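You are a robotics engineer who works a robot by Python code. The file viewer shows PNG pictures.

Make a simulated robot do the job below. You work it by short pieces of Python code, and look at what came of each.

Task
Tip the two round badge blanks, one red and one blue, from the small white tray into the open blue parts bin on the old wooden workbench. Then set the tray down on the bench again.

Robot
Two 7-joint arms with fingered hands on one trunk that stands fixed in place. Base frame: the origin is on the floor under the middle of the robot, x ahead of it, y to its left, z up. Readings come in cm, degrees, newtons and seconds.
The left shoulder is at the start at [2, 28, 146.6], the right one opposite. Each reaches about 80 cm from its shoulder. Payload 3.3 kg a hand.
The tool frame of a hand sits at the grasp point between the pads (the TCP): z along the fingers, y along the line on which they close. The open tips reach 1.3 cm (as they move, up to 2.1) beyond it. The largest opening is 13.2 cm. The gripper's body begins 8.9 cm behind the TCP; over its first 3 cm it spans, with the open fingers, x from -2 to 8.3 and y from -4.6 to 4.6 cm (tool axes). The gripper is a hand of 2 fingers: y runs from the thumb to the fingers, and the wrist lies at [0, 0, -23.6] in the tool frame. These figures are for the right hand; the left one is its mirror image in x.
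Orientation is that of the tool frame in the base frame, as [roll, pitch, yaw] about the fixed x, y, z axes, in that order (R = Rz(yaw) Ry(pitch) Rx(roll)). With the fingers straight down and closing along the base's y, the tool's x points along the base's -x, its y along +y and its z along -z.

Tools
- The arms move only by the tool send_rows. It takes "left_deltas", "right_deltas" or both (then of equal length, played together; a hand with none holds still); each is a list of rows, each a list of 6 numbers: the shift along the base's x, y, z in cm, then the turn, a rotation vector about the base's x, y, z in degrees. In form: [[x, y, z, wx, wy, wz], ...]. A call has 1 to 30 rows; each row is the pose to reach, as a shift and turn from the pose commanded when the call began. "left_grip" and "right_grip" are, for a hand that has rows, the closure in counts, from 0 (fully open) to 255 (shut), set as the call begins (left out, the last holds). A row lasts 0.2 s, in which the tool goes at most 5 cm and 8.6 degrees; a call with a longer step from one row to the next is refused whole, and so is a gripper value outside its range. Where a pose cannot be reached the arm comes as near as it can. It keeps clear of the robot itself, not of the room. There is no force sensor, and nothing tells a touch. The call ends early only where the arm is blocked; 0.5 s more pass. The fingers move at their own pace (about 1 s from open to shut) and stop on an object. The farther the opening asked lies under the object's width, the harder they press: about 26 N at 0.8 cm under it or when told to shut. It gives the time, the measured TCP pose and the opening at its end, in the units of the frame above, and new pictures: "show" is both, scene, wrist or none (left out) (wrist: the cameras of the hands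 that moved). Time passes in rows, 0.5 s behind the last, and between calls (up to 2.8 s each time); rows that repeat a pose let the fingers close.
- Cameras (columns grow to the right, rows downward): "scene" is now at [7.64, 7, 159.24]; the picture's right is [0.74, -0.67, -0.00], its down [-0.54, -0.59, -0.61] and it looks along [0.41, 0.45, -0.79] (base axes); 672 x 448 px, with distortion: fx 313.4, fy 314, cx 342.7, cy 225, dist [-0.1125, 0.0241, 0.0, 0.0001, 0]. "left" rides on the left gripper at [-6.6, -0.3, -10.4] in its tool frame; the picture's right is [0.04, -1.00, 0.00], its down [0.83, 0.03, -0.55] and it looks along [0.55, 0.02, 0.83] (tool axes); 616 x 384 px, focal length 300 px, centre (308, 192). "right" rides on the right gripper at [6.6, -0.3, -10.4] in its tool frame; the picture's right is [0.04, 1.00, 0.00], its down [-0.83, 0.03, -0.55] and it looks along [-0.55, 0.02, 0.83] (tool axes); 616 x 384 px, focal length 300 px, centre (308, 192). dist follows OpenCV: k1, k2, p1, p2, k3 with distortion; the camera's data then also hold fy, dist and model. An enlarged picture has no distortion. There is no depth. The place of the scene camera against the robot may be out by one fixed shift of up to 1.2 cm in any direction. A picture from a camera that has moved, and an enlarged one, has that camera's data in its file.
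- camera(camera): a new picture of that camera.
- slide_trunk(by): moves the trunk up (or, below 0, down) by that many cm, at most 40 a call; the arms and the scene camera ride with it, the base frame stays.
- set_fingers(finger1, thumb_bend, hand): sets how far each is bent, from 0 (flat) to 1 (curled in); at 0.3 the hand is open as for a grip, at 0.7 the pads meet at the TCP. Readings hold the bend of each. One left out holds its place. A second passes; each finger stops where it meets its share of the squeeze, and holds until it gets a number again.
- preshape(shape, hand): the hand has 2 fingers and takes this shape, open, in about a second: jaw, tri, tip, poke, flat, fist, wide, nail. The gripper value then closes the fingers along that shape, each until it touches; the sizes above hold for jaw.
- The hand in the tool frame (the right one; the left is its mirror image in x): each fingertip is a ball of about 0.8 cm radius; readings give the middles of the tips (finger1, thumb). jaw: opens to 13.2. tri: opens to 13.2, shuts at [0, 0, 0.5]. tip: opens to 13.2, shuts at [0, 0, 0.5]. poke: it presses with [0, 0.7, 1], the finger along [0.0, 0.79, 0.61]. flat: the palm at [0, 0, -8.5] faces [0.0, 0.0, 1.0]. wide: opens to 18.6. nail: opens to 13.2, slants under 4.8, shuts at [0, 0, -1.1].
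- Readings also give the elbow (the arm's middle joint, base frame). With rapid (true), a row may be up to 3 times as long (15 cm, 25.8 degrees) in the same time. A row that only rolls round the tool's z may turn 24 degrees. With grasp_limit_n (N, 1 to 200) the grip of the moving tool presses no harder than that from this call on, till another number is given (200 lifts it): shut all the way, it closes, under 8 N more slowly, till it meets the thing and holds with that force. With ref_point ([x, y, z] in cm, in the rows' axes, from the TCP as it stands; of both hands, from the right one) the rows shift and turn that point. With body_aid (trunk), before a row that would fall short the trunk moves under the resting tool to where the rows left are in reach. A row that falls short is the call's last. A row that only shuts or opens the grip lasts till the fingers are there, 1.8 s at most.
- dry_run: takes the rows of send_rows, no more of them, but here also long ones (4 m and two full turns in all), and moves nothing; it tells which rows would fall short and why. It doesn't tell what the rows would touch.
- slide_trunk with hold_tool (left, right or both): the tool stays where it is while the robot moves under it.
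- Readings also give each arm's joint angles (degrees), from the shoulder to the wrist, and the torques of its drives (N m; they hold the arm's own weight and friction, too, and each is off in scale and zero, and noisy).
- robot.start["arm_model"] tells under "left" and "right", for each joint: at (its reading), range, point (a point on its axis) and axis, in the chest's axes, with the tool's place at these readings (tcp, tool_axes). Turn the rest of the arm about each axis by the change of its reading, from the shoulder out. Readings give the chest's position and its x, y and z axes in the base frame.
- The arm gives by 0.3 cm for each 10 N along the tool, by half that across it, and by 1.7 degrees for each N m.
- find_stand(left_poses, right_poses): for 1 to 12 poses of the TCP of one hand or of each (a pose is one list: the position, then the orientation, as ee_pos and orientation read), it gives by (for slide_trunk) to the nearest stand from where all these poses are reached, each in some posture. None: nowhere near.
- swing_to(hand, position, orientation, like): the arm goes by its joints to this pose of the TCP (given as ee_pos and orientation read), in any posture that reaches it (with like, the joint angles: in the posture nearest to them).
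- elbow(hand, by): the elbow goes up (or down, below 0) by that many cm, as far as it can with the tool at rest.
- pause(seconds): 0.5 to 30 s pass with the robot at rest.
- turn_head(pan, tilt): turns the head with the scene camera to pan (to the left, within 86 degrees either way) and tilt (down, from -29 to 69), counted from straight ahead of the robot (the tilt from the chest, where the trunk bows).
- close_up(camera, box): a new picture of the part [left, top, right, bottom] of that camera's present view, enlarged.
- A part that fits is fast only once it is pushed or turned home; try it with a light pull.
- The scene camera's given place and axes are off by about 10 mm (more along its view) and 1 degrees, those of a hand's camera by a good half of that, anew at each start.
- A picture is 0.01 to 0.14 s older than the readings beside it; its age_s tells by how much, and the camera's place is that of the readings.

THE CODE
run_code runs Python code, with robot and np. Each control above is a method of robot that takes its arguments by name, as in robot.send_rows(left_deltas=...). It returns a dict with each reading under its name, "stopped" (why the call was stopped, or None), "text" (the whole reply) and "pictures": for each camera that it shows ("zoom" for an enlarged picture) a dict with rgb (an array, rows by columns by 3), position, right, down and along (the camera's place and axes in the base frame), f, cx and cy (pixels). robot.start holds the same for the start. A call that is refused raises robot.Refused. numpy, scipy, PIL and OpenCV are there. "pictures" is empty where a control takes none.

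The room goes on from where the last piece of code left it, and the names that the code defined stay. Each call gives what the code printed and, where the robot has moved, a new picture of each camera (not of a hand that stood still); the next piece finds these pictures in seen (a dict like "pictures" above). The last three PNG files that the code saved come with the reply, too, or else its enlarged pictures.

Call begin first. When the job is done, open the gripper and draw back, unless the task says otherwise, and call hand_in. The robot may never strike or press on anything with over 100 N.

Request:
begin()

```text
The code runs in /workdir/runs/start0.
t: 0.0
left_ee_pos: [36.14, 43.71, 140.3]
left_orientation: [-180.0, 0.0, -180.0]
left_finger_gap: 13.21
left_shape: jaw
left_bend: [0.3, 0.3]
left_fingertips: [[-0.03, 7.41, 0.5], [-0.05, -7.49, 0.48]]
left_joint angles: [143.1, -6.7, 114.5, 89.2, 75.3, 52.7, -77.7]
left_joint torques: [9.8, -3.22, -1.12, -3.93, 0.16, -0.14, 0.01]
left_elbow: [20.18, 27.51, 169.38]
right_ee_pos: [34.67, 0.98, 142.66]
right_orientation: [-180.0, -0.1, 180.0]
right_finger_gap: 13.21
right_shape: jaw
right_bend: [0.3, 0.3]
right_fingertips: [[0.01, 7.39, 0.48], [-0.01, -7.44, 0.59]]
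right_joint angles: [151.8, -18.6, -126.3, 69.7, -49.2, 73.4, 97.0]
right_joint torques: [9.0, 6.96, 1.9, -4.86, -0.18, 0.31, -0.04]
right_elbow: [16.17, -16.69, 169.31]
trunk travel left (down, up): [-74.7, 1.4]
chest position: [0.43, 0.2, 146.48]
chest axes: [[1.0, -0.0002, -0.0029], [0.0002, 1.0, -0.0016], [0.0029, 0.0016, 1.0]]
head pan, tilt: [47.7, 52.4]
at 0 s; pictures: scene, right, left
```

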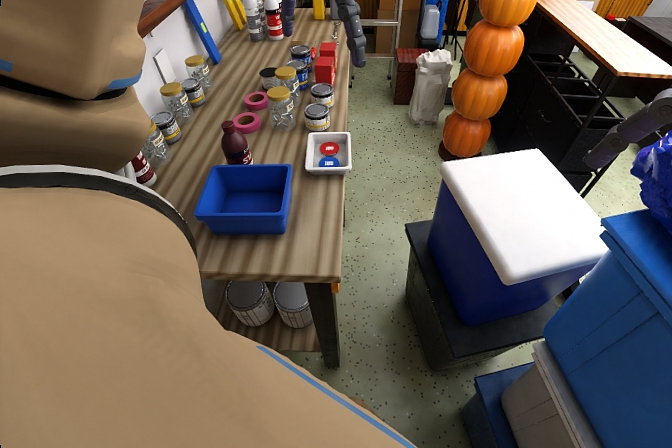

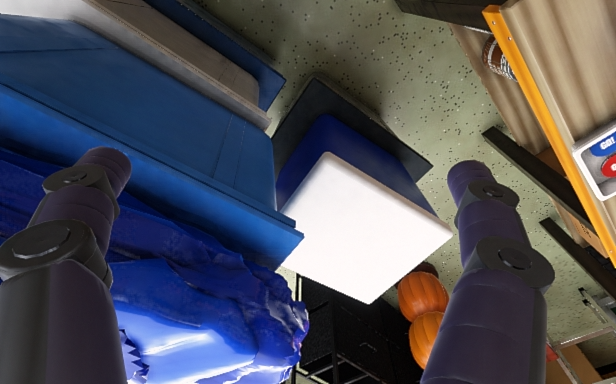

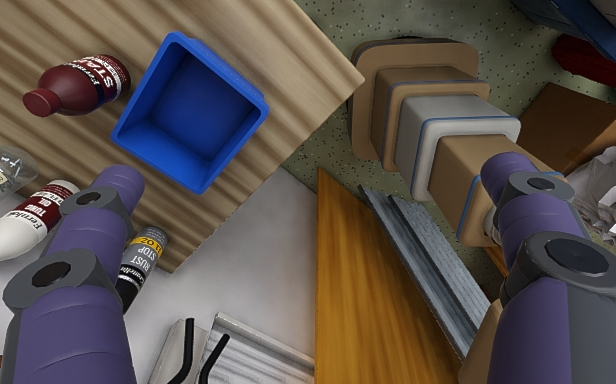

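```python
s=robot.start
print(s.keys())
for k,v in s['pictures'].items():
    print(k,{a:b for a,b in v.items() if a!='rgb'})
print(s['arm_model'])
r=robot.close_up(camera='scene',box=[170,100,380,240])
print(r['text'])
r=robot.close_up(camera='scene',box=[290,120,370,185])
```

```text
dict_keys(['stopped', 'text', 't', 'left_ee_pos', 'left_orientation', 'left_finger_gap', 'left_shape', 'left_bend', 'left_fingertips', 'left_joint angles', 'left_joint torques', 'left_elbow', 'right_ee_pos', 'right_orientation', 'right_finger_gap', 'right_shape', 'right_bend', 'right_fingertips', 'right_joint angles', 'right_joint torques', 'right_elbow', 'trunk travel left (down, up)', 'chest position', 'chest axes', 'head pan, tilt', 'pictures', 'arm_model'])
scene {'position': array([  7.64,   7.  , 159.24]), 'right': array([ 0.7395, -0.6732, -0.0012]), 'down': array([-0.5356, -0.5872, -0.6069]), 'along': array([ 0.4078,  0.4495, -0.7948]), 'f': 313.4, 'cx': 342.7, 'cy': 225.0, 'fy': 314.0, 'dist': array([-1.125e-01,  2.410e-02,  0.000e+00,  1.000e-04,  0.000e+00]), 'model': 'radial', 'age_s': 0.034}
right {'position': array([ 28.16,   0.63, 153.04]), 'right': array([-4.060e-02,  9.992e-01, -2.000e-04]), 'down': array([0.8336, 0.0339, 0.5513]), 'along': array([ 0.5509,  0.0222, -0.8342]), 'f': 300.1, 'cx': 308.0, 'cy': 192.0, 'age_s': 0.029}
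left {'position': array([ 42.81,  43.66, 150.42]), 'right': array([-0.0407, -0.9992,  0.0015]), 'down': array([-0.832 ,  0.0346,  0.5537]), 'along': array([-0.5533,  0.0213, -0.8327]), 'f': 300.1, 'cx': 308.0, 'cy': 192.0, 'age_s': 0.023}
{'left': {'at': [143.1, -6.67, 114.47, 89.17, 75.29, 52.7, -77.73], 'range': [[-66.0, 170.0], [-23.0, 147.0], [-147.0, 147.0], [2.0, 144.0], [-84.0, 84.0], [-115.0, 115.0], [-172.0, 172.0]], 'point': [[1.53, 21.17, 0.13], [1.53, 27.78, 0.14], [6.72, 26.75, 7.1], [19.95, 26.92, 22.86], [29.61, 44.42, 22.16], [35.13, 43.23, 17.9], [35.16, 43.25, 12.4]], 'axis': [[0.0, -1.0, -0.0016], [-0.8016, -0.001, 0.5979], [-0.5938, 0.1174, -0.796], [-0.7009, 0.4104, 0.5834], [-0.588, 0.1306, -0.7983], [0.2126, 0.9771, 0.0032], [-0.0052, -0.0022, 1.0]], 'slides': [False, False, False, False, False, False, False], 'tcp': [35.25, 43.29, -5.74], 'tool_axes': [[-1.0, 0.0001, -0.0052], [0.0001, 1.0, 0.0022], [0.0052, 0.0022, -1.0]]}, 'right': {'at': [151.81, -18.57, -126.26, 69.75, -49.18, 73.41, 96.97], 'range': [[-66.0, 170.0], [-23.0, 147.0], [-147.0, 147.0], [2.0, 144.0], [-84.0, 84.0], [-115.0, 115.0], [-172.0, 172.0]], 'point': [[1.54, -21.66, 0.06], [1.54, -28.26, 0.05], [5.42, -25.49, 7.37], [15.63, -16.86, 23.01], [26.93, -0.38, 22.12], [33.68, 0.45, 20.14], [33.7, 0.46, 14.64]], 'axis': [[0.0, -1.0, -0.0016], [0.8829, 0.0008, -0.4695], [0.4451, 0.3171, 0.8375], [-0.8004, 0.5602, 0.2132], [0.2785, 0.0326, 0.9599], [-0.1215, 0.9926, 0.0016], [0.0051, 0.0022, -1.0]], 'slides': [False, False, False, False, False, False, False], 'tcp': [33.8, 0.5, -3.5], 'tool_axes': [[-1.0, -0.0001, -0.0051], [-0.0001, 1.0, 0.0022], [0.0051, 0.0022, -1.0]]}}
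3.05 times; it has an f, cx and cy of its own
at 0 s; pictures: 002_zoom.png, 003_zoom.png
```

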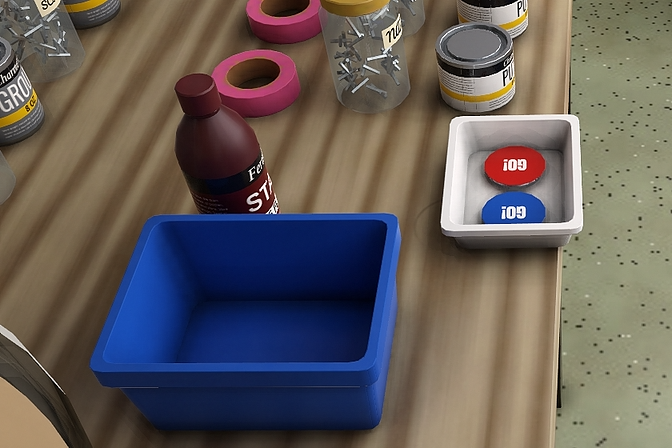

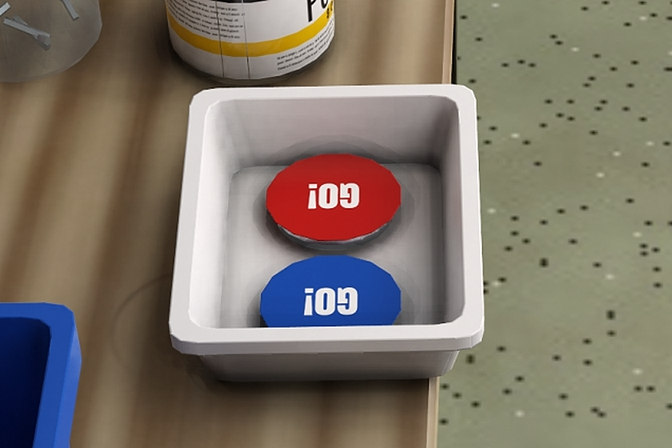

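```python
import cv2
from PIL import Image
from scipy.spatial.transform import Rotation as Ro
np.set_printoptions(precision=2,suppress=True)
def ray(c,u,v):
    if 'dist' in c and c['dist'] is not None:
        K=np.array([[c['f'],0,c['cx']],[0,c.get('fy',c['f']),c['cy']],[0,0,1]])
        p=cv2.undistortPointsIter(np.array([[[u,v]]],float),K,np.array(c['dist']),None,None,(3,50,1e-9))[0,0]
    else:
        p=((u-c['cx'])/c['f'],(v-c['cy'])/c.get('fy',c['f']))
    d=np.array(c['along'])+p[0]*np.array(c['right'])+p[1]*np.array(c['down'])
    return np.array(c['position'],float),d/np.linalg.norm(d)
def atz(c,u,v,z):
    o,d=ray(c,u,v); return o+d*(z-o[2])/d[2]
def tri(*obs):
    A=np.zeros((3,3));b=np.zeros(3);rs=[ray(*o) for o in obs]
    for o,d in rs:
        M=np.eye(3)-np.outer(d,d);A+=M;b+=M@o
    p=np.linalg.solve(A,b)
    return p,np.array([np.linalg.norm(np.cross(p-o,d)) for o,d in rs])
def proj(c,p):
    q=np.array(p)-c['position'];x=q@c['right']/(q@c['along']);y=q@c['down']/(q@c['along'])
    if 'dist' in c and c['dist'] is not None:
        k=c['dist'];r2=x*x+y*y;f=1+k[0]*r2+k[1]*r2*r2;x*=f;y*=f
    return np.array([c['cx']+c['f']*x,c['cy']+c.get('fy',c['f'])*y])
P0=s['pictures']
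sc,lc,rc=P0['scene'],P0['left'],P0['right']
for a,b in [((212,165),(110,137)),((292,164),(171,31)),((288,218),(269,110)),((195,217),(202,194)),((339,278),(365,80)),((228,124),(37,102))]:
    print(tri((sc,*a),(lc,*b)))
print(tri((sc,329.5,148),(rc,612,165)))
print(tri((sc,329,162),(rc,604,143)))
robot.close_up(camera='right',box=[516,100,616,220])
robot.close_up(camera='left',box=[0,0,380,280])
```

```text
(array([ 23.95,  77.67, 103.23]), array([0.01, 0.01]))
(array([ 39.4 ,  62.14, 104.27]), array([0.3, 0.3]))
(array([ 28.05,  49.74, 102.98]), array([0.97, 0.97]))
(array([ 12.09,  64.65, 103.01]), array([0.45, 0.45]))
(array([29.63, 33.42, 94.07]), array([0.58, 0.58]))
(array([ 32.38,  79.34, 111.35]), array([0., 0.]))
(array([55.71, 65.84, 97.73]), array([0.47, 0.47]))
(array([50.32, 59.69, 99.22]), array([0.52, 0.52]))
at 0 s; pictures: 004_zoom.png, 005_zoom.png
```

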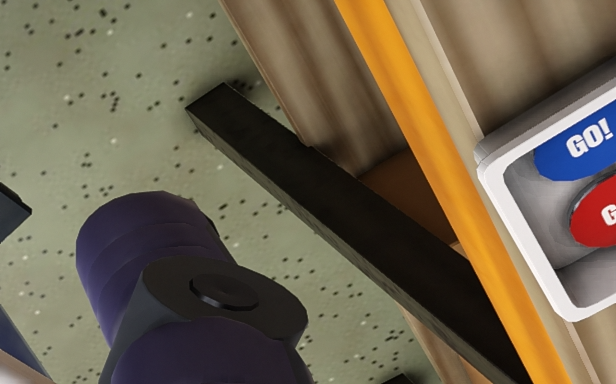

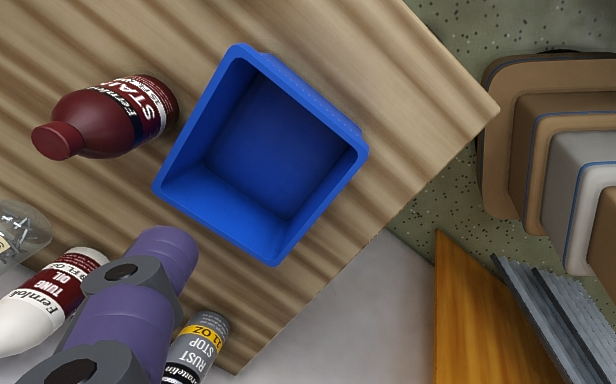

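```python
for uv in [(307,132),(351,132),(351,171),(305,171)]:
    print(atz(sc,*uv,99.5))
for uv in [(339,278),(349,80),(200,272)]:
    print(atz(sc,*uv,94))
def save(p,name): Image.fromarray(p['rgb']).save(name)
r=robot.turn_head(pan=60,tilt=10); save(r['pictures']['scene'],'a.png'); Pa=r['pictures']['scene']
r=robot.turn_head(pan=0,tilt=30); save(r['pictures']['scene'],'b.png'); Pb=r['pictures']['scene']
r=robot.turn_head(pan=48,tilt=42); Pc=r['pictures']['scene']
print(r['text'])
```

```text
[54.73 75.53 99.5 ]
[64.9  66.14 99.5 ]
[52.64 53.13 99.5 ]
[43.23 61.77 99.5 ]
[30.05 33.02 94.  ]
[94.57 98.69 94.  ]
[ 6.16 56.54 94.  ]
t: 4.8
left_ee_pos: [36.06, 43.82, 140.33]
left_orientation: [-180.0, 0.0, -180.0]
left_finger_gap: 13.21
left_shape: jaw
left_bend: [0.3, 0.3]
left_fingertips: [[-0.03, 7.41, 0.5], [-0.05, -7.49, 0.48]]
left_joint angles: [143.1, -6.6, 114.5, 89.2, 75.4, 52.8, -77.7]
left_joint torques: [9.64, -2.75, -1.04, -3.86, 0.19, -0.15, -0.01]
left_elbow: [20.18, 27.51, 169.38]
right_ee_pos: [34.7, 0.98, 142.65]
right_orientation: [-180.0, -0.1, 180.0]
right_finger_gap: 13.21
right_shape: jaw
right_bend: [0.3, 0.3]
right_fingertips: [[0.01, 7.39, 0.48], [-0.01, -7.44, 0.59]]
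right_joint angles: [151.8, -18.7, -126.4, 69.5, -49.1, 73.6, 96.9]
right_joint torques: [9.11, 6.48, 2.17, -4.93, -0.21, 0.34, -0.02]
right_elbow: [16.12, -16.67, 169.56]
trunk travel left (down, up): [-74.7, 1.4]
chest position: [0.43, 0.2, 146.48]
chest axes: [[1.0, 0.0, -0.003], [0.0, 1.0, -0.0016], [0.003, 0.0016, 1.0]]
head pan, tilt: [47.9, 42.0]
at 5 s; pictures: scene, a.png, b.png
```

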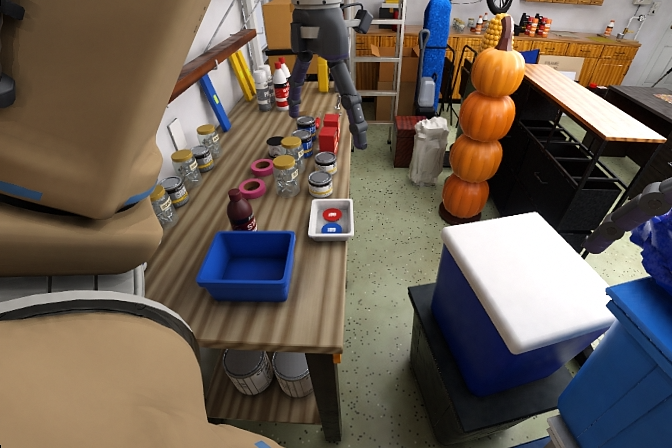

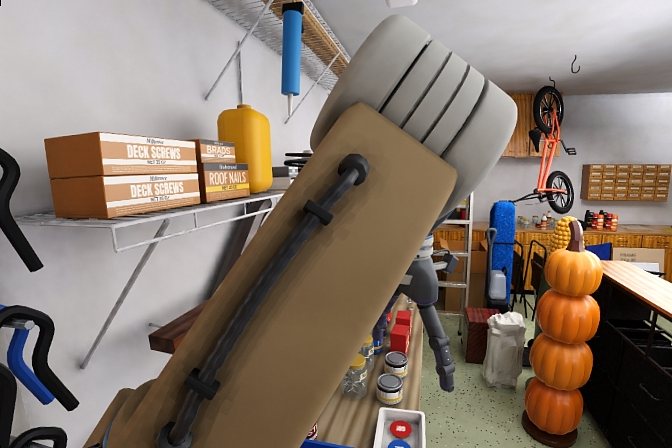

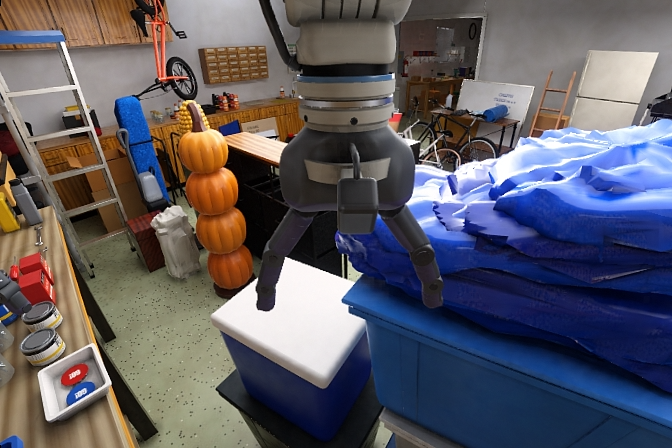

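```python
print('blue lid corner',tri((Pb,342,299),(rc,304,236)))
print('cooler corner',tri((Pb,324,385),(rc,328,153)), tri((Pb,210,316),(rc,453,231)))
print('tarp',tri((Pb,337,240),(rc,308,322)))
print('tray',tri((Pb,60,420),(rc,572,152),(sc,351,171)),tri((Pb,113,388),(rc,601,201),(sc,351,132)))
r=robot.turn_head(pan=-45,tilt=45); save(r['pictures']['scene'],'a.png'); Pd=r['pictures']['scene']
r=robot.turn_head(pan=0,tilt=65); save(r['pictures']['scene'],'b.png'); Pe=r['pictures']['scene']
print({a:b for a,b in Pe.items() if a!='rgb'})
r=robot.turn_head(pan=85,tilt=20); save(r['pictures']['scene'],'c.png'); Pf=r['pictures']['scene']
r=robot.turn_head(pan=48,tilt=42)
```

```text
blue lid corner (array([ 52.94,   0.72, 125.23]), array([0.42, 0.42]))
cooler corner (array([56.88,  5.4 , 93.4 ]), array([0.81, 0.81])) (array([76.13, 38.82, 95.76]), array([0.07, 0.07]))
tarp (array([ 23.62,   0.46, 156.16]), array([0.13, 0.13]))
tray (array([ 40.84,  42.1 , 114.1 ]), array([6.26, 5.51, 0.79])) (array([ 43.38,  39.37, 120.9 ]), array([5.67, 5.27, 4.21]))
{'position': array([  8.73,   0.25, 157.46]), 'right': array([ 0., -1.,  0.]), 'down': array([-0.91, -0.  , -0.42]), 'along': array([ 0.42, -0.  , -0.91]), 'f': 313.4, 'cx': 342.7, 'cy': 225.0, 'fy': 314.0, 'dist': array([-0.11,  0.02,  0.  ,  0.  ,  0.  ]), 'model': 'radial', 'age_s': 0.027}
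at 12 s; pictures: scene, a.png, b.png, c.png
```

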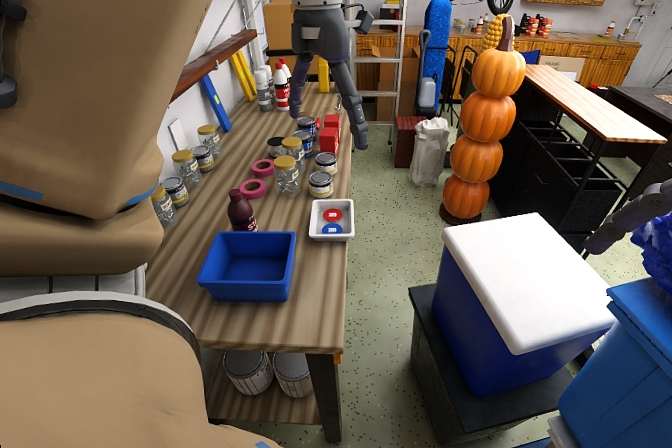

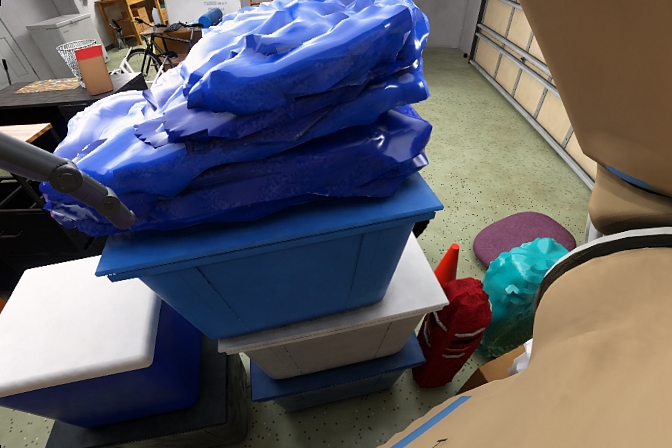

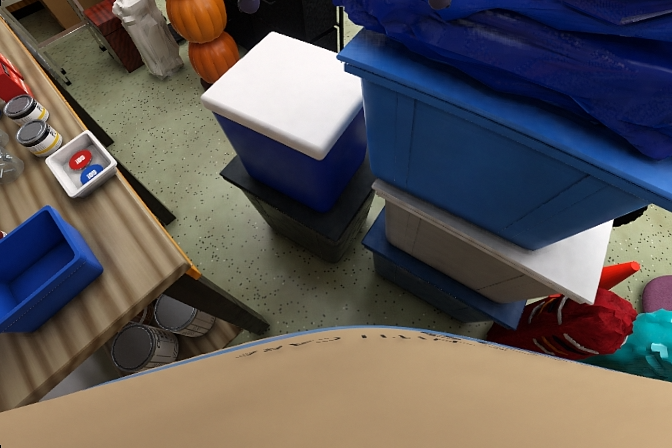

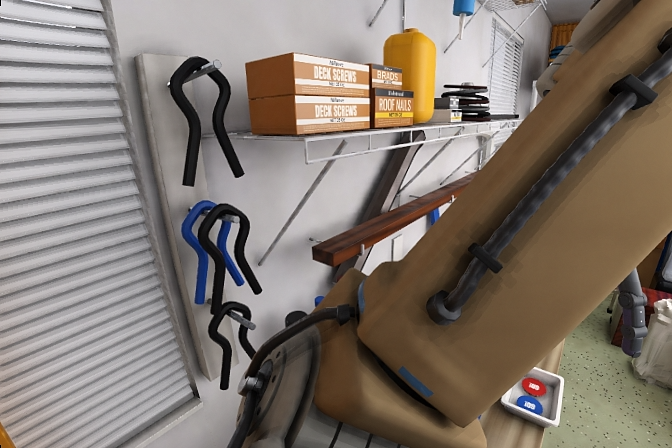

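```python
print('lid',atz(Pd,96,275,125.2),atz(Pd,443,208,125.2),atz(Pe,338,57,125.2),atz(Pe,671,185,125.2))
for uv in [(60,225),(150,228),(250,218),(400,195),(430,130)]:
    print('tarp',atz(Pd,*uv,128),atz(Pd,*uv,138))
# shelf
print('box corner',tri((Pa,98,132),(Pf,294,53)),tri((Pa,110,214),(Pf,297,135)))
print('plank',tri((Pa,149,336),(Pf,312,247)))
print('bench back',atz(lc,171,273,94),atz(lc,365,80,94),atz(lc,300,0,94))
for c,pts in [(Pe,[(45,162),(85,130),(117,170),(72,198)]),(Pb,[(38,374),(95,343),(113,388),(48,423)]),(Pc,[(311,199),(353,199),(354,236),(308,236)])]:
    print([atz(c,*p,99.5) for p in pts])
```

```text
lid [ 51.56   1.01 125.2 ] [ 24.39 -46.89 125.2 ] [ 52.88   0.97 125.2 ] [ 29.8  -44.75 125.2 ]
tarp [ 63.36   2.28 128.  ] [ 46.53  -0.53 138.  ]
tarp [ 51.6   -8.69 128.  ] [ 38.38  -8.12 138.  ]
tarp [ 42.49 -20.93 128.  ] [ 32.07 -16.6  138.  ]
tarp [ 29.88 -41.36 128.  ] [ 23.34 -30.74 138.  ]
tarp [ 38.82 -63.76 128.  ] [ 29.54 -46.25 138.  ]
box corner (array([  0.48,  54.85, 172.28]), array([0.15, 0.15])) (array([  0.12,  60.17, 162.02]), array([0.02, 0.02]))
plank (array([  1.67,  70.7 , 138.79]), array([0.4, 0.4]))
bench back [-19.83  83.82  94.  ] [29.21 33.81 94.  ] [41.86 44.89 94.  ]
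[array([52.99, 75.11, 99.5 ]), array([62.95, 67.72, 99.5 ]), array([49.94, 53.76, 99.5 ]), array([42.45, 62.9 , 99.5 ])]
[array([52.  , 72.44, 99.5 ]), array([61.7 , 64.09, 99.5 ]), array([49.88, 51.51, 99.5 ]), array([41.39, 60.77, 99.5 ])]
[array([54.69, 74.49, 99.5 ]), array([64.71, 65.39, 99.5 ]), array([53.19, 52.84, 99.5 ]), array([43.57, 61.53, 99.5 ])]
at 12 s; pictures: none, as the robot has not moved
```

```python
robot.turn_head(pan=0,tilt=30)
ims=[]
def rd(r,h): print({k:r[h+'_'+k] for k in ['finger_gap','bend','fingertips','shape']})
Z=[0]*6
def snap():
    p=robot.close_up(camera='scene',box=[200,150,500,350])['pictures']['zoom']; ims.append(p['rgb'])
r=robot.preshape(shape='wide',hand='right'); rd(r,'right'); snap()
r=robot.send_rows(right_deltas=[Z]*3,right_grip=90); rd(r,'right'); snap()
r=robot.preshape(shape='jaw',hand='right'); rd(r,'right')
r=robot.send_rows(right_deltas=[Z]*3,right_grip=150); rd(r,'right'); snap()
r=robot.send_rows(right_deltas=[Z]*3,right_grip=245); rd(r,'right'); snap()
Image.fromarray(np.vstack([np.hstack(ims[:2]),np.hstack(ims[2:])])).save('a.png')
```

```text
{'finger_gap': 18.41, 'bend': [0.04, 0.0], 'fingertips': [[-0.01, 9.97, -1.07], [-0.04, -10.2, -1.44]], 'shape': 'wide'}
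{'finger_gap': 11.91, 'bend': [0.34, 0.34], 'fingertips': [[-0.01, 6.8, 0.48], [-0.02, -6.92, 0.52]], 'shape': 'wide'}
{'finger_gap': 13.11, 'bend': [0.3, 0.3], 'fingertips': [[0.07, 7.39, 0.48], [-0.08, -7.5, 0.55]], 'shape': 'jaw'}
{'finger_gap': 5.38, 'bend': [0.54, 0.54], 'fingertips': [[0.02, 3.56, 0.48], [0.02, -3.5, 0.46]], 'shape': 'jaw'}
{'finger_gap': 0.53, 'bend': [0.69, 0.69], 'fingertips': [[0.07, 0.95, 0.5], [0.08, -1.13, 0.45]], 'shape': 'jaw'}
at 22 s; pictures: scene, right, a.png
```

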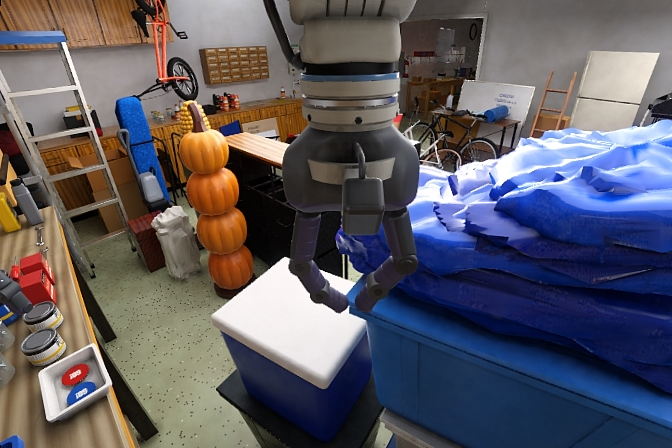

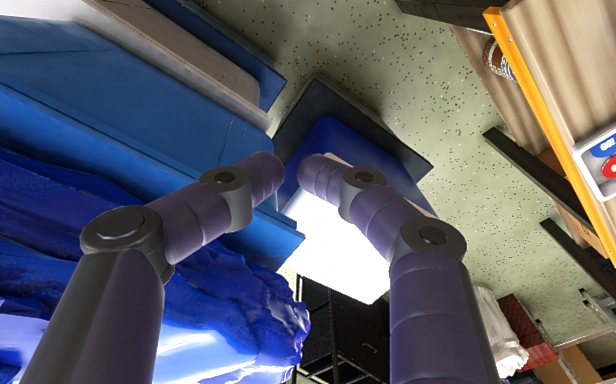

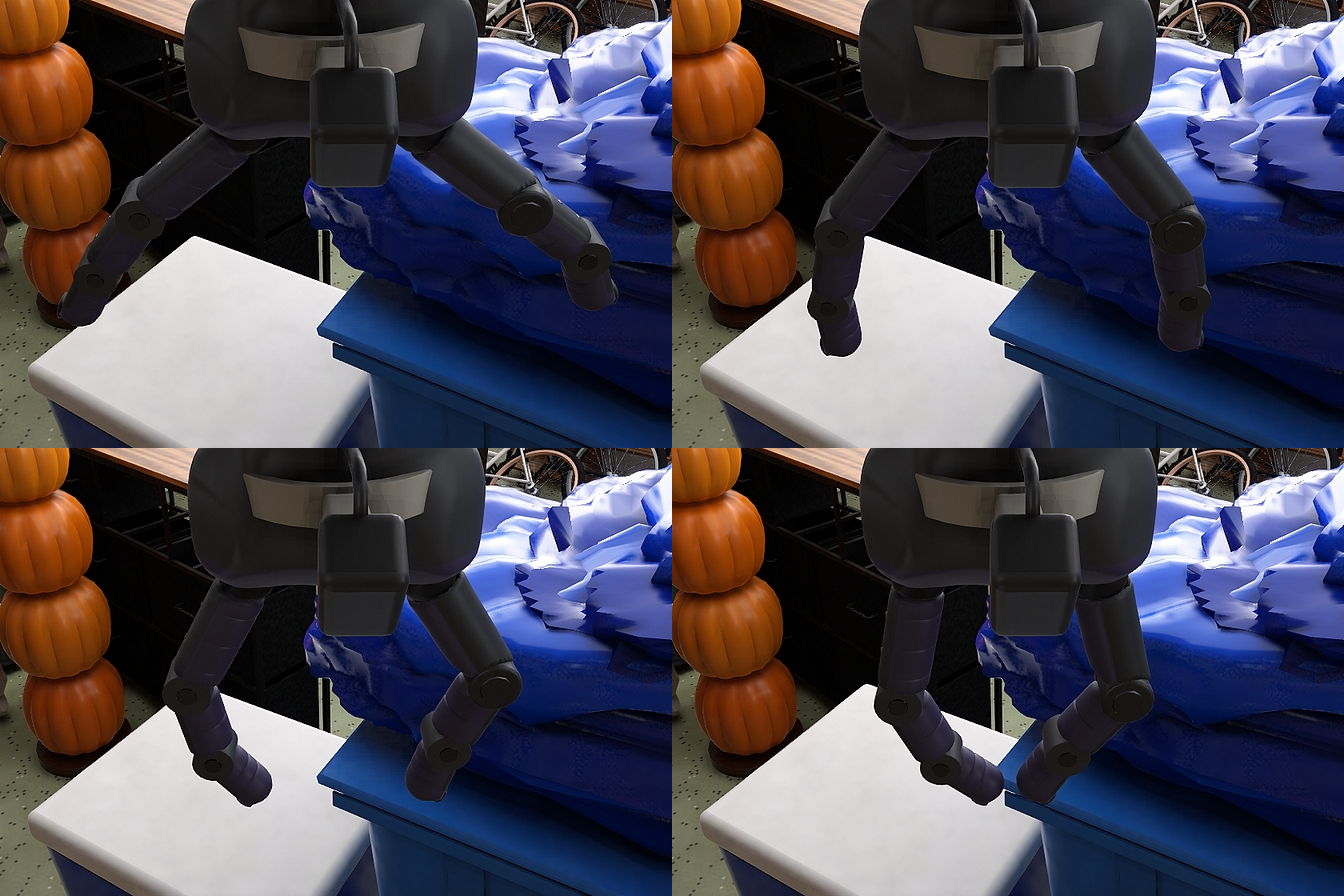

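```python
from scipy.optimize import least_squares
AM=s['arm_model']['left']
q0=np.array(AM['at']);RG=np.array(AM['range']);PT=np.array(AM['point']);AX=np.array(AM['axis']);AX/=np.linalg.norm(AX,axis=1)[:,None]
T0=np.array(AM['tcp']);R0=np.array(AM['tool_axes']).T
def rot(a,deg):
    a=np.array(a,float);a=a/np.linalg.norm(a);t=np.radians(deg)
    K=np.array([[0,-a[2],a[1]],[a[2],0,-a[0]],[-a[1],a[0],0]]);return np.eye(3)+np.sin(t)*K+(1-np.cos(t))*K@K
CA=np.array(s['chest axes']).T
def fk(q,cz):
    R=np.eye(3);t=np.zeros(3);pts=[]
    for i in range(7):
        pts.append(R@PT[i]+t)
        Ri=rot(AX[i],q[i]-q0[i]);t=R@(PT[i]-Ri@PT[i])+t;R=R@Ri
    c=np.array([0.43,0.2,cz])
    return c+CA@(R@T0+t),CA@R@R0,c+np.array(pts)@CA.T
print(fk(q0,146.48))
def ik(p,R,cz,qi,wreg=0.01,wc=0.0):
    mid=RG.mean(1);half=(RG[:,1]-RG[:,0])/2
    def f(q):
        a,B,_=fk(q,cz)
        return np.r_[a-p,30*Ro.from_matrix(B@R.T).as_rotvec(),wreg*(q-qi),wc*((q-mid)/half)**3]
    o=least_squares(f,np.clip(qi,RG[:,0]+2.1,RG[:,1]-2.1),bounds=(RG[:,0]+2,RG[:,1]-2),max_nfev=60)
    return o.x,np.linalg.norm(o.fun[:6])
def Rhand(az,pitch):
    # camera (tool -x) on top, fingers along azimuth az, pitched down by pitch
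    z=np.array([1,0,0.]);x=np.array([0,0,-1.]);y=np.cross(z,x)
    return rot([0,0,1],az)@rot([0,1,0],pitch)@np.c_[x,y,z]
print(Rhand(0,90))
rng=np.random.default_rng(0)
def sols(p,R,cz,n=8):
    out=[]
    for i in range(n):
        q,e=ik(p,R,cz,rng.uniform(RG[:,0],RG[:,1]),wreg=0.0,wc=0.1)
        if e<0.2 and not any(np.abs(q-o).max()<10 for o in out): out.append(q)
    return out
for cz in (130,122):
  for al in (35,45,55):
    for q in sols(np.array([53.5,63.7,97]),Rhand(46,al),cz,6): print(cz,al,q.round(0),fk(q,cz)[2][3])
```

```text
(array([ 35.67,  43.47, 140.57]), array([[-1.,  0.,  0.],
       [ 0.,  1.,  0.],
       [-0.,  0., -1.]]), array([[  1.96,  21.37, 146.57],
       [  1.97,  27.98, 146.57],
       [  7.18,  26.96, 153.52],
       [ 20.45,  27.15, 169.24],
       [ 30.11,  44.65, 168.48],
       [ 35.62,  43.45, 164.21],
       [ 35.63,  43.46, 158.71]]))
[[-1.  0.  0.]
 [ 0.  1.  0.]
 [-0.  0. -1.]]
130 35 [ 73.  -7. 102.  74.  15. -24.  -1.] [ 29.73  27.24 120.87]
130 35 [ 22.  36.  -4.  74.   7. -56. 132.] [ 13.56  44.83 109.16]
130 45 [  67.   59.  -77.   64.  -42.  -38. -146.] [ 18.28  51.43 123.76]
130 45 [  78.   58.  -98.   64.  -41.  -33. -135.] [ 19.37  51.17 126.14]
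130 45 [  56.   58.  -59.   64.  -42.  -44. -156.] [ 17.44  51.3  121.55]
130 45 [ 54.   2.  55.  64.  42. -40.  31.] [ 26.55  31.13 114.53]
130 55 [ 40.  35.   7.  58. -24. -70. 138.] [ 19.25  44.88 113.6 ]
130 55 [ 85.   9. 104.  52.  42.  -6. -16.] [ 30.15  35.14 126.81]
130 55 [ 59.  11.  44.  48.  52. -48.  37.] [ 27.19  35.58 117.36]
130 55 [  71.   52.  -72.   47.  -53.  -30. -153.] [ 21.1   49.44 124.62]
122 35 [ 26.  35.   3.  84.   3. -69. 125.] [ 14.85  45.01 102.08]
122 35 [ 29.  25.   9.  83.  24. -67.  96.] [ 17.12  40.8  100.59]
122 35 [ 33.  19.  15.  82.  34. -63.  79.] [ 18.99  38.01 100.51]
122 45 [ 41.  21.  13.  74.  40. -73.  72.] [ 21.78  39.05 103.63]
122 45 [ 96.  -0. 110.  75.  33. -11. -29.] [ 31.03  30.42 124.42]
122 45 [ 35.  30.  11.  78.   2. -78. 113.] [ 18.51  43.08 103.26]
122 45 [ 35.  35.  10.  77. -18. -77. 134.] [ 17.77  44.97 104.27]
122 45 [ 37.  26.  11.  76.  23. -77.  92.] [ 19.91  41.11 103.07]
122 55 [  98.   53. -106.   53.  -60.  -16. -136.] [ 21.44  49.74 123.98]
122 55 [  92.   54.  -93.   52.  -63.  -22. -141.] [ 21.27  49.96 122.66]
122 55 [ 86.   7.  80.  53.  61. -16.  -6.] [ 30.49  34.31 120.5 ]
122 55 [ 48.  26.  10.  65.  28. -83.  83.] [ 22.98  41.34 106.73]
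122 55 [ 51.  24.  11.  61.  44. -80.  67.] [ 24.36  40.18 107.74]
at 22 s; pictures: none, as the robot has not moved
```

```python
import time
BC=np.array([25.9,63.6,103.3])
def Rtray(psi,phi,th):
    # psi: azimuth of the pour direction; phi: pour direction in the tray frame
    return rot([0,0,1],psi)@rot([0,1,0],th)@rot([0,0,1],-phi)
def pourpose(psi,phi,th,al):
    Rt=Rtray(psi,phi,th)
    cs=np.array([[a*8.8,b*6.7,c] for a in(-1,1) for b in(-1,1) for c in(2.5,-3)])@Rt.T
    d=np.array([np.cos(np.radians(psi)),np.sin(np.radians(psi)),0])
    lip=Rt@np.array([8.5,5.5*np.clip(phi/30,-1,1),2.5])
    p=BC-lip-2*d*1;p[2]=104.5-cs[:,2].min()
    return p,Rt@Rhand(0,al)
t0=time.time()
res=[]
cz=130
for al in (40,):
  for phi in (-30,0,30):
    for psi in range(-180,180,30):
        p,R=pourpose(psi,phi,118,al)
        ss=sols(p,R,cz,4)
        for q in ss[:3]:
            m=np.min(np.minimum(q-RG[:,0],RG[:,1]-q))
            print(al,phi,psi,q.round(0),'m',round(m),'elb',fk(q,cz)[2][3].round(0),'wr',fk(q,cz)[2][5].round(0))
print(time.time()-t0)
```

```text
40 -30 -180 [ 98. 125. -98.  82. -39.  58. -12.] m 22 elb [-12.  53. 128.] wr [  5.  72. 122.]
40 -30 -120 [  93.  140. -115.  142.    7.  -40.   15.] m 2 elb [-19.  49. 128.] wr [  8.  49. 122.]
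40 -30 -60 [  41.  -15.   35.  122.   70.   -5. -130.] m 8 elb [ 23.  22. 110.] wr [ 29.  41. 122.]
40 -30 150 [-37.  83.  15.  30.  21. 113.  25.] m 2 elb [  2.  57. 126.] wr [ 12.  82. 122.]
40 0 -180 [  39.  127. -107.  109.   45.   19.    5.] m 20 elb [ -8.  53. 142.] wr [  4.  64. 122.]
40 0 -150 [  30.  128. -103.  135.   50.  -27.   -0.] m 9 elb [ -6.  53. 143.] wr [  7.  53. 122.]
40 0 -150 [  47.  131. -106.  136.   36.  -27.   -1.] m 8 elb [-11.  52. 141.] wr [  7.  53. 122.]
40 0 -150 [-41.  30.  82. 135. -60. -28.  -6.] m 9 elb [-13.  45. 112.] wr [  7.  53. 122.]
40 0 -60 [  65.  -15.   59.   97.   65.   25. -142.] m 8 elb [ 29.  23. 119.] wr [ 37.  45. 122.]
40 0 -30 [ 90.   9. 133.  50. -64.  83. 148.] m 14 elb [ 30.  34. 128.] wr [ 45.  53. 122.]
40 0 150 [ 89. 115. -96.  71. -46.  65. -49.] m 32 elb [ -8.  56. 130.] wr [  7.  74. 122.]
40 30 -180 [-40.  27.  87. 130. -59. -14. -43.] m 14 elb [-14.  44. 111.] wr [  5.  55. 122.]
40 30 -180 [  40.  130. -111.  131.   52.  -13.  -31.] m 13 elb [-10.  52. 142.] wr [  5.  55. 122.]
40 30 -60 [ 97.  -1. 132.  70. -46.  71. 139.] m 15 elb [ 31.  30. 132.] wr [ 44.  49. 122.]
40 30 120 [ 70. 102. -89.  48. -59.  88. -97.] m 25 elb [ -1.  57. 131.] wr [  8.  78. 122.]
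40 30 120 [ 80. 109. -99.  60. -28.  83. -69.] m 32 elb [ -5.  56. 131.] wr [  8.  78. 122.]
40 30 150 [-51.  43.  89.  96. -65.  27. -66.] m 15 elb [-13.  50. 118.] wr [  3.  67. 122.]
24.283955574035645
at 22 s; pictures: none, as the robot has not moved
```

```python
def show(r,h='left'):
    print('stopped',r['stopped'],'pos',r[h+'_ee_pos'],'ori',r[h+'_orientation'],'gap',r[h+'_finger_gap'],'\n q',r[h+'_joint angles'],'tq',r[h+'_joint torques'],'elb',r[h+'_elbow'],'chest',r['chest position'])
robot.turn_head(pan=20,tilt=40)
r=robot.slide_trunk(by=-8); show(r); show(r,'right'); print(r['chest axes'])
if r['stopped'] is None:
    r=robot.slide_trunk(by=-8); show(r); show(r,'right'); print(r['chest axes'])
last=r
```

```text
stopped None pos [36.15, 43.73, 132.32] ori [-180.0, 0.0, -180.0] gap 13.21 
 q [139.2, -7.4, 107.9, 86.8, 84.2, 48.9, -74.0] tq [9.51, -3.09, -1.36, -3.31, 0.11, -0.19, 0.02] elb [21.61, 26.86, 160.13] chest [0.49, 0.36, 138.58]
stopped None pos [34.55, 0.87, 134.87] ori [-180.0, -0.1, 180.0] gap 0.5 
 q [152.3, -18.1, -126.0, 70.5, -49.1, 73.3, 97.2] tq [8.63, 7.25, 2.11, -4.57, -0.18, 0.24, 0.0] elb [16.12, -16.57, 161.64] chest [0.49, 0.36, 138.58]
[[1.0, 0.0, -0.0044], [0.0, 1.0, -0.0017], [0.0044, 0.0017, 1.0]]
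stopped None pos [36.15, 43.77, 124.49] ori [-180.0, 0.0, -180.0] gap 13.21 
 q [139.6, -7.4, 108.2, 87.1, 83.6, 49.0, -74.5] tq [9.43, -3.16, -1.23, -3.16, 0.05, -0.22, 0.02] elb [22.0, 26.81, 152.27] chest [0.63, 0.26, 130.58]
stopped None pos [34.4, 0.79, 126.97] ori [-180.0, -0.1, 180.0] gap 0.5 
 q [152.6, -18.0, -125.6, 70.6, -49.7, 73.2, 97.0] tq [8.62, 7.25, 2.18, -4.61, -0.15, 0.23, 0.0] elb [16.32, -16.79, 153.74] chest [0.63, 0.26, 130.58]
[[1.0, 0.0, -0.0091], [0.0, 1.0, -0.0016], [0.0091, 0.0016, 1.0]]
at 26 s; pictures: scene, right, left
```

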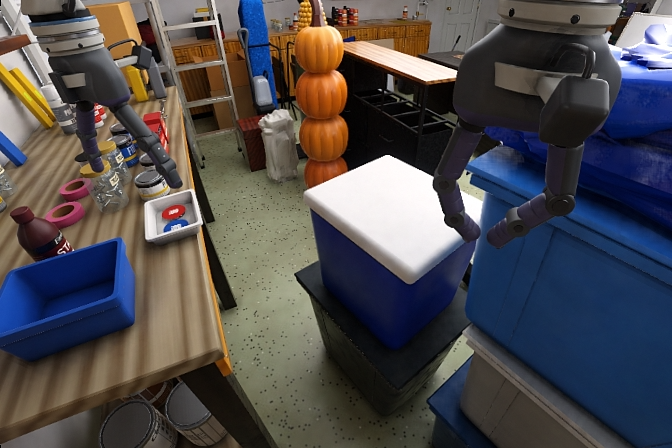

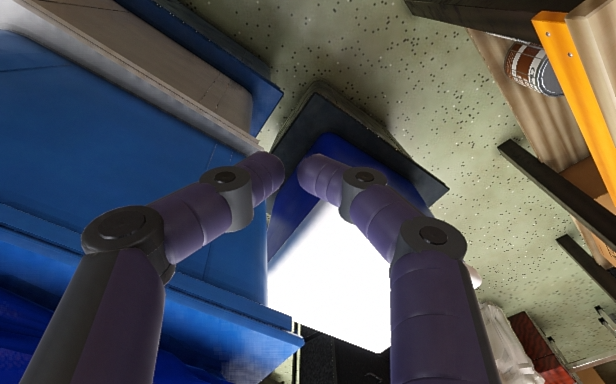

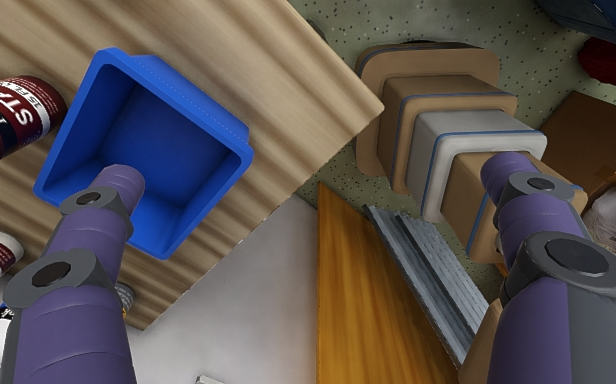

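```python
S1=dict(seen)
def pose(r,h='left'):
    return np.array(r[h+'_ee_pos']),Ro.from_euler('xyz',r[h+'_orientation'],degrees=True).as_matrix()
cmd=pose(last)
def mkrows(wps,start=None,dp=2.5,da=5.0):
    p0,Ra=start if start else cmd
    rows=[];pp,RR=p0,Ra
    for p,R in wps:
        p=np.array(p,float)
        rv=Ro.from_matrix(R@RR.T).as_rotvec()
        n=max(1,int(np.ceil(max(np.linalg.norm(p-pp)/dp,np.degrees(np.linalg.norm(rv))/da))))
        for i in range(1,n+1):
            t=i/n;Ri=Ro.from_rotvec(rv*t).as_matrix()@RR
            rows.append([*map(float,pp+(p-pp)*t-p0),*map(float,Ro.from_matrix(Ri@Ra.T).as_rotvec(degrees=True))])
        pp,RR=p,R
    return rows
def go(wps,dp=2.5,da=5.0,**kw):
    global cmd,last
    rows=mkrows(wps,dp=dp,da=da)
    assert len(rows)<=30,len(rows)
    r=robot.send_rows(left_deltas=rows,**kw);last=r;show(r)
    p,R=pose(r);ep=p-np.array(wps[-1][0]);er=np.degrees(Ro.from_matrix(R@wps[-1][1].T).magnitude())
    print(' err',ep,round(er,2))
    if r['stopped'] or np.linalg.norm(ep)>1 or er>2: cmd=(p,R);print(r['text'][:400])
    else: cmd=(np.array(wps[-1][0],float),wps[-1][1])
    return r
W=[((47,57,116),Rhand(46,50))]
d=robot.dry_run(left_deltas=mkrows(W));print(d['text'])
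```

```text
every row is in reach
left fingertips at the last pose, as now bent (base frame): [[41.7, 62.2, 115.6], [52.4, 51.8, 115.6]]
at 26 s; pictures: scene
```

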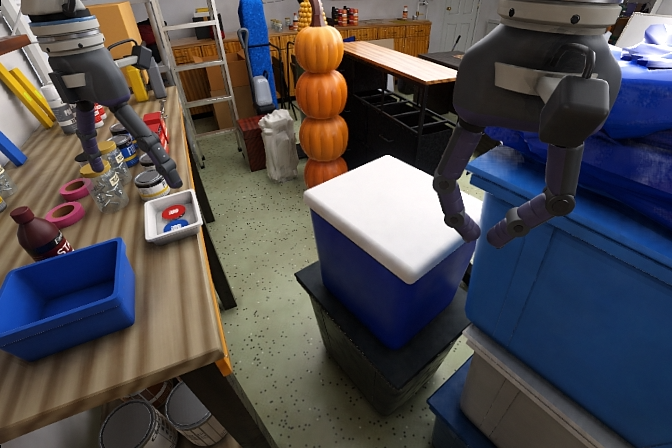

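```python
Zs=robot.close_up(camera='scene',box=[125,175,225,255])['pictures']['zoom']
r=go(W)
```

```text
stopped None pos [46.88, 56.88, 116.06] ori [-179.8, 39.9, -134.1] gap 13.21 
 q [124.0, -12.4, 114.0, 104.0, 39.1, -2.5, -50.9] tq [11.79, -2.36, -3.09, -2.9, -0.42, -0.55, 0.06] elb [26.62, 24.33, 145.79] chest [0.54, 0.1, 130.56]
 err [-0.12 -0.12  0.06] 0.29
at 30 s; pictures: scene, left, 032_zoom.png
```

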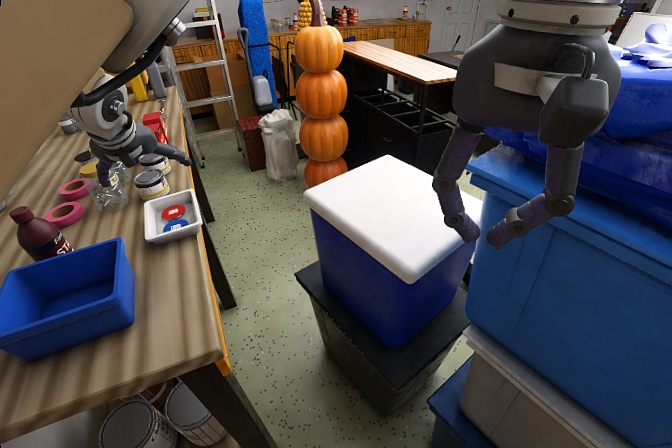

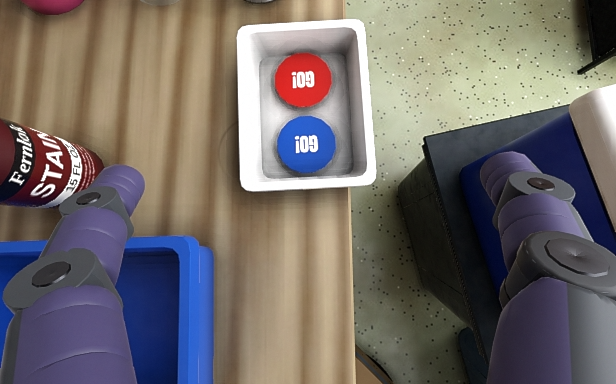

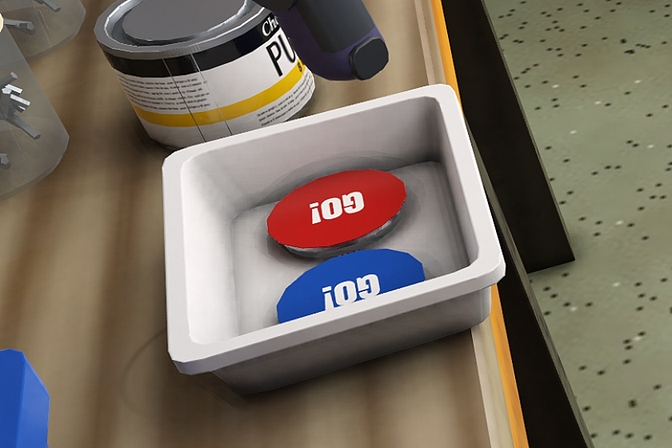

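```python
L1=seen['left']
Z1=robot.close_up(camera='left',box=[150,5,460,200])['pictures']['zoom']
r=go([((42,45,112),Rhand(46,30))],show='wrist')
L2=r['pictures']['left']
a=proj(L2,[53.5,63.7,99]);print(a)
Z2=robot.close_up(camera='left',box=[int(a[0]-140),max(0,int(a[1]-88)),int(a[0]+140),max(0,int(a[1]-88))+176])['pictures']['zoom']
```

```text
stopped None pos [44.53, 50.69, 114.02] ori [180.0, 50.1, -134.0] gap 13.21 
 q [136.6, -16.7, 145.5, 125.2, 3.4, -20.8, -47.8] tq [9.75, -1.29, -1.55, -2.87, -0.7, -0.61, 0.12] elb [23.13, 21.24, 149.55] chest [0.55, 0.15, 130.5]
 err [2.53 5.69 2.02] 9.9
t: 31.7
left_ee_pos: [44.53, 50.69, 114.02]
left_orientation: [180.0, 50.1, -134.0]
left_finger_gap: 13.21
left_shape: jaw
left_bend: [0.3, 0.3]
left_fingertips: [[-0.03, 7.41, 0.5], [-0.05, -7.49, 0.48]]
left_joint angles: [136.6, -16.7, 145.5, 125.2, 3.4, -20.8, -47.8]
left_joint torques: [9.75, -1.29, -1.55, -2.87, -0.7, -0.61, 0.12]
left_elbow: [23.13, 21.24, 149.55]
left hand out of reach, ap
[283.24  86.77]
at 32 s; pictures: scene, left, 035_zoom.png, 037_zoom.png
```

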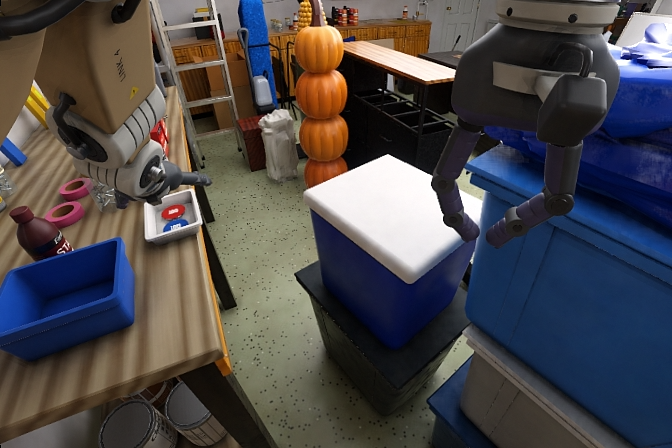

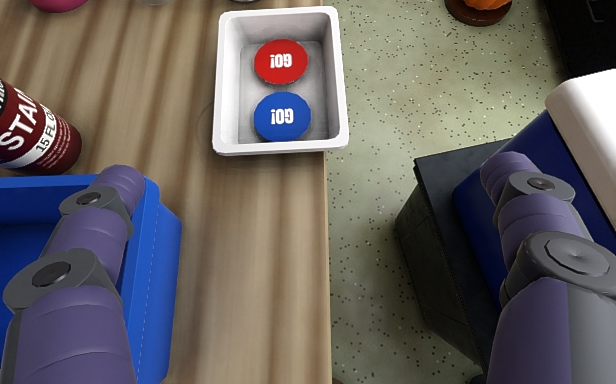

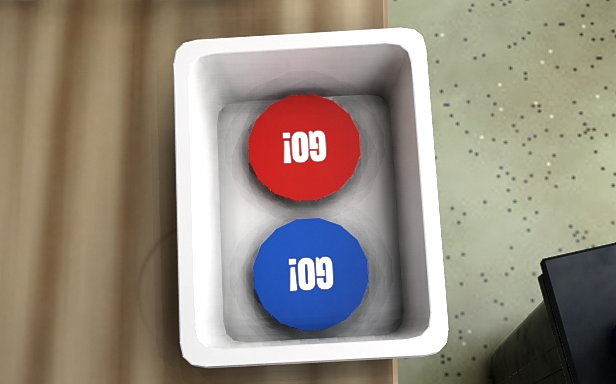

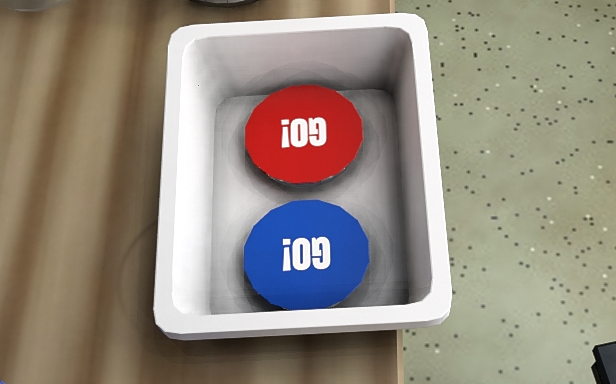

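```python
print(last['text'][380:800])
U=np.array([np.cos(np.radians(45)),np.sin(np.radians(45)),0]);Wv=np.array([U[1],-U[0],0])
def uw(p): return np.array([p@U,p@Wv,p[2]])
c1=[(174,42),(424,26),(449,354),(181,364),(305,147),(311,274)]
c2=[(171,26),(425,12),(455,318),(152,331),(304,132),(306,254)]
c3=[(160,153),(453,81),(509,271),(168,365),(337,208),(351,293)]
for a,b,c in zip(c1,c2,c3):
    p,e=tri((Z1,*a),(Z2,*b));p3,e3=tri((Z1,*a),(Z2,*b),(Zs,*c))
    print(p,e,uw(p),'|',p3,e3,uw(p3))
print('floor corners')
for a,b in [((217,101),(215,92)),((387,94),(392,88))]:
    p,e=tri((Z1,*a),(Z2,*b));print(uw(p),e)
print('bin',tri((L1,201,235),(S1['left'],104,44),(lc,171,31)))
for a,b in [((104,45),(171,30)),((257,150),(271,109)),((163,261),(202,195)),((31,191),(109,138)),((386,108),(365,80)),((139,332),(171,273))]:
    p,e=tri((S1['left'],*a),(lc,*b));print(p,uw(p),e)
```

```text
and out of reach, approached as far as the arm can: row 4 (row 4: the arm would meet the robot's body; short by 2.3 cm and 3.0 degrees)
right_ee_pos: [34.44, 0.74, 126.81]
right_orientation: [-179.9, -0.1, 180.0]
right_finger_gap: 0.5
right_shape: jaw
right_bend: [0.69, 0.69]
right_fingertips: [[0.07, 0.95, 0.5], [0.08, -1.13, 0.45]]
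right_joint angles: [152.6, -18.3, -125.8, 70.3, -49.6, 73.5, 97.0]
right_joint torq
[55.32 75.75 99.24] [0.02 0.02] [ 92.68 -14.44  99.24] | [55.84 77.32 97.47] [0.28 0.36 0.4 ] [ 94.16 -15.19  97.47]
[64.98 66.88 99.09] [0.03 0.03] [93.23 -1.34 99.09] | [65.25 67.3  98.32] [0.27 0.27 0.51] [93.73 -1.45 98.32]
[53.08 54.16 99.5 ] [0.06 0.06] [75.83 -0.77 99.5 ] | [53.31 54.28 98.43] [0.14 0.27 0.24] [76.08 -0.69 98.43]
[43.61 63.28 99.4 ] [0.02 0.02] [ 75.59 -13.91  99.4 ] | [43.53 63.78 98.19] [0.18 0.23 0.12] [ 75.88 -14.32  98.19]
[56.62 67.56 97.02] [0.01 0.01] [87.81 -7.73 97.02] | [57.   68.33 95.64] [0.26 0.29 0.4 ] [88.62 -8.01 95.64]
[51.7  62.33 96.99] [0.01 0.01] [80.64 -7.52 96.99] | [51.87 62.79 95.8 ] [0.21 0.23 0.28] [81.07 -7.72 95.8 ]
floor corners
[ 90.84 -12.67  96.7 ] [0.01 0.01]
[91.32 -3.04 96.1 ] [0.02 0.02]
bin (array([ 39.63,  61.59, 105.5 ]), array([0.23, 0.26, 0.43]))
[ 39.45  62.58 103.78] [ 72.15 -16.35 103.78] [0.17 0.17]
[26.55 50.6  99.99] [ 54.55 -17.    99.99] [0.04 0.04]
[ 13.9   63.76 106.45] [ 54.91 -35.25 106.45] [0.26 0.26]
[ 24.78  76.52 105.28] [ 71.63 -36.58 105.28] [0.21 0.21]
[29.8  33.99 95.93] [45.11 -2.97 95.93] [0.2 0.2]
[-14.38  80.7   98.73] [ 46.9  -67.23  98.73] [0.32 0.32]
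at 32 s; pictures: none, as the robot has not moved
```

```python
AZ=46.8
U=np.array([np.cos(np.radians(AZ)),np.sin(np.radians(AZ)),0]);Wv=np.array([U[1],-U[0],0]);EZ=np.array([0,0,1.])
TC=np.array([[55.32,75.75,99.24],[64.98,66.88,99.09],[53.08,54.16,99.5],[43.61,63.28,99.4]]).mean(0);print(TC,uw(TC))
p,R=pose(last)
def totool(c,uv,x,p,R):
    o,d=ray(c,*uv);o=R.T@(o-p);d=R.T@d;return o+d*(x-o[0])/d[0]
for uv,x in [((87,198),-1.),((52,273),-1.2),((122,185),0),((541,184),-1.),((580,257),-1.2),((507,172),0)]:
    print(uv,totool(L2,uv,x,p,R))
r=go([(TC-7*U+11*EZ,Rhand(AZ,50))],show='wrist')
robot.close_up(camera='left',box=[0,140,220,330])
robot.close_up(camera='left',box=[440,130,616,310])
```

```text
[54.25 65.02 99.31] [84.53 -4.96 99.31]
(87, 198) [-1.    7.38 -1.84]
(52, 273) [-1.2   5.97 -5.31]
(122, 185) [-0.    7.85  0.59]
(541, 184) [-1.   -7.62 -1.91]
(580, 257) [-1.2  -6.28 -5.28]
(507, 172) [ 0.   -8.21  0.57]
stopped None pos [49.42, 59.82, 110.48] ori [179.9, 39.8, -133.5] gap 13.21 
 q [121.0, -1.7, 127.1, 94.6, 25.1, -2.7, -51.8] tq [12.46, -2.42, -2.32, -3.41, -0.53, -0.42, 0.14] elb [28.2, 29.57, 143.84] chest [0.63, 0.17, 130.35]
 err [-0.04 -0.09  0.17] 0.32
at 33 s; pictures: scene, left, 040_zoom.png, 041_zoom.png
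```

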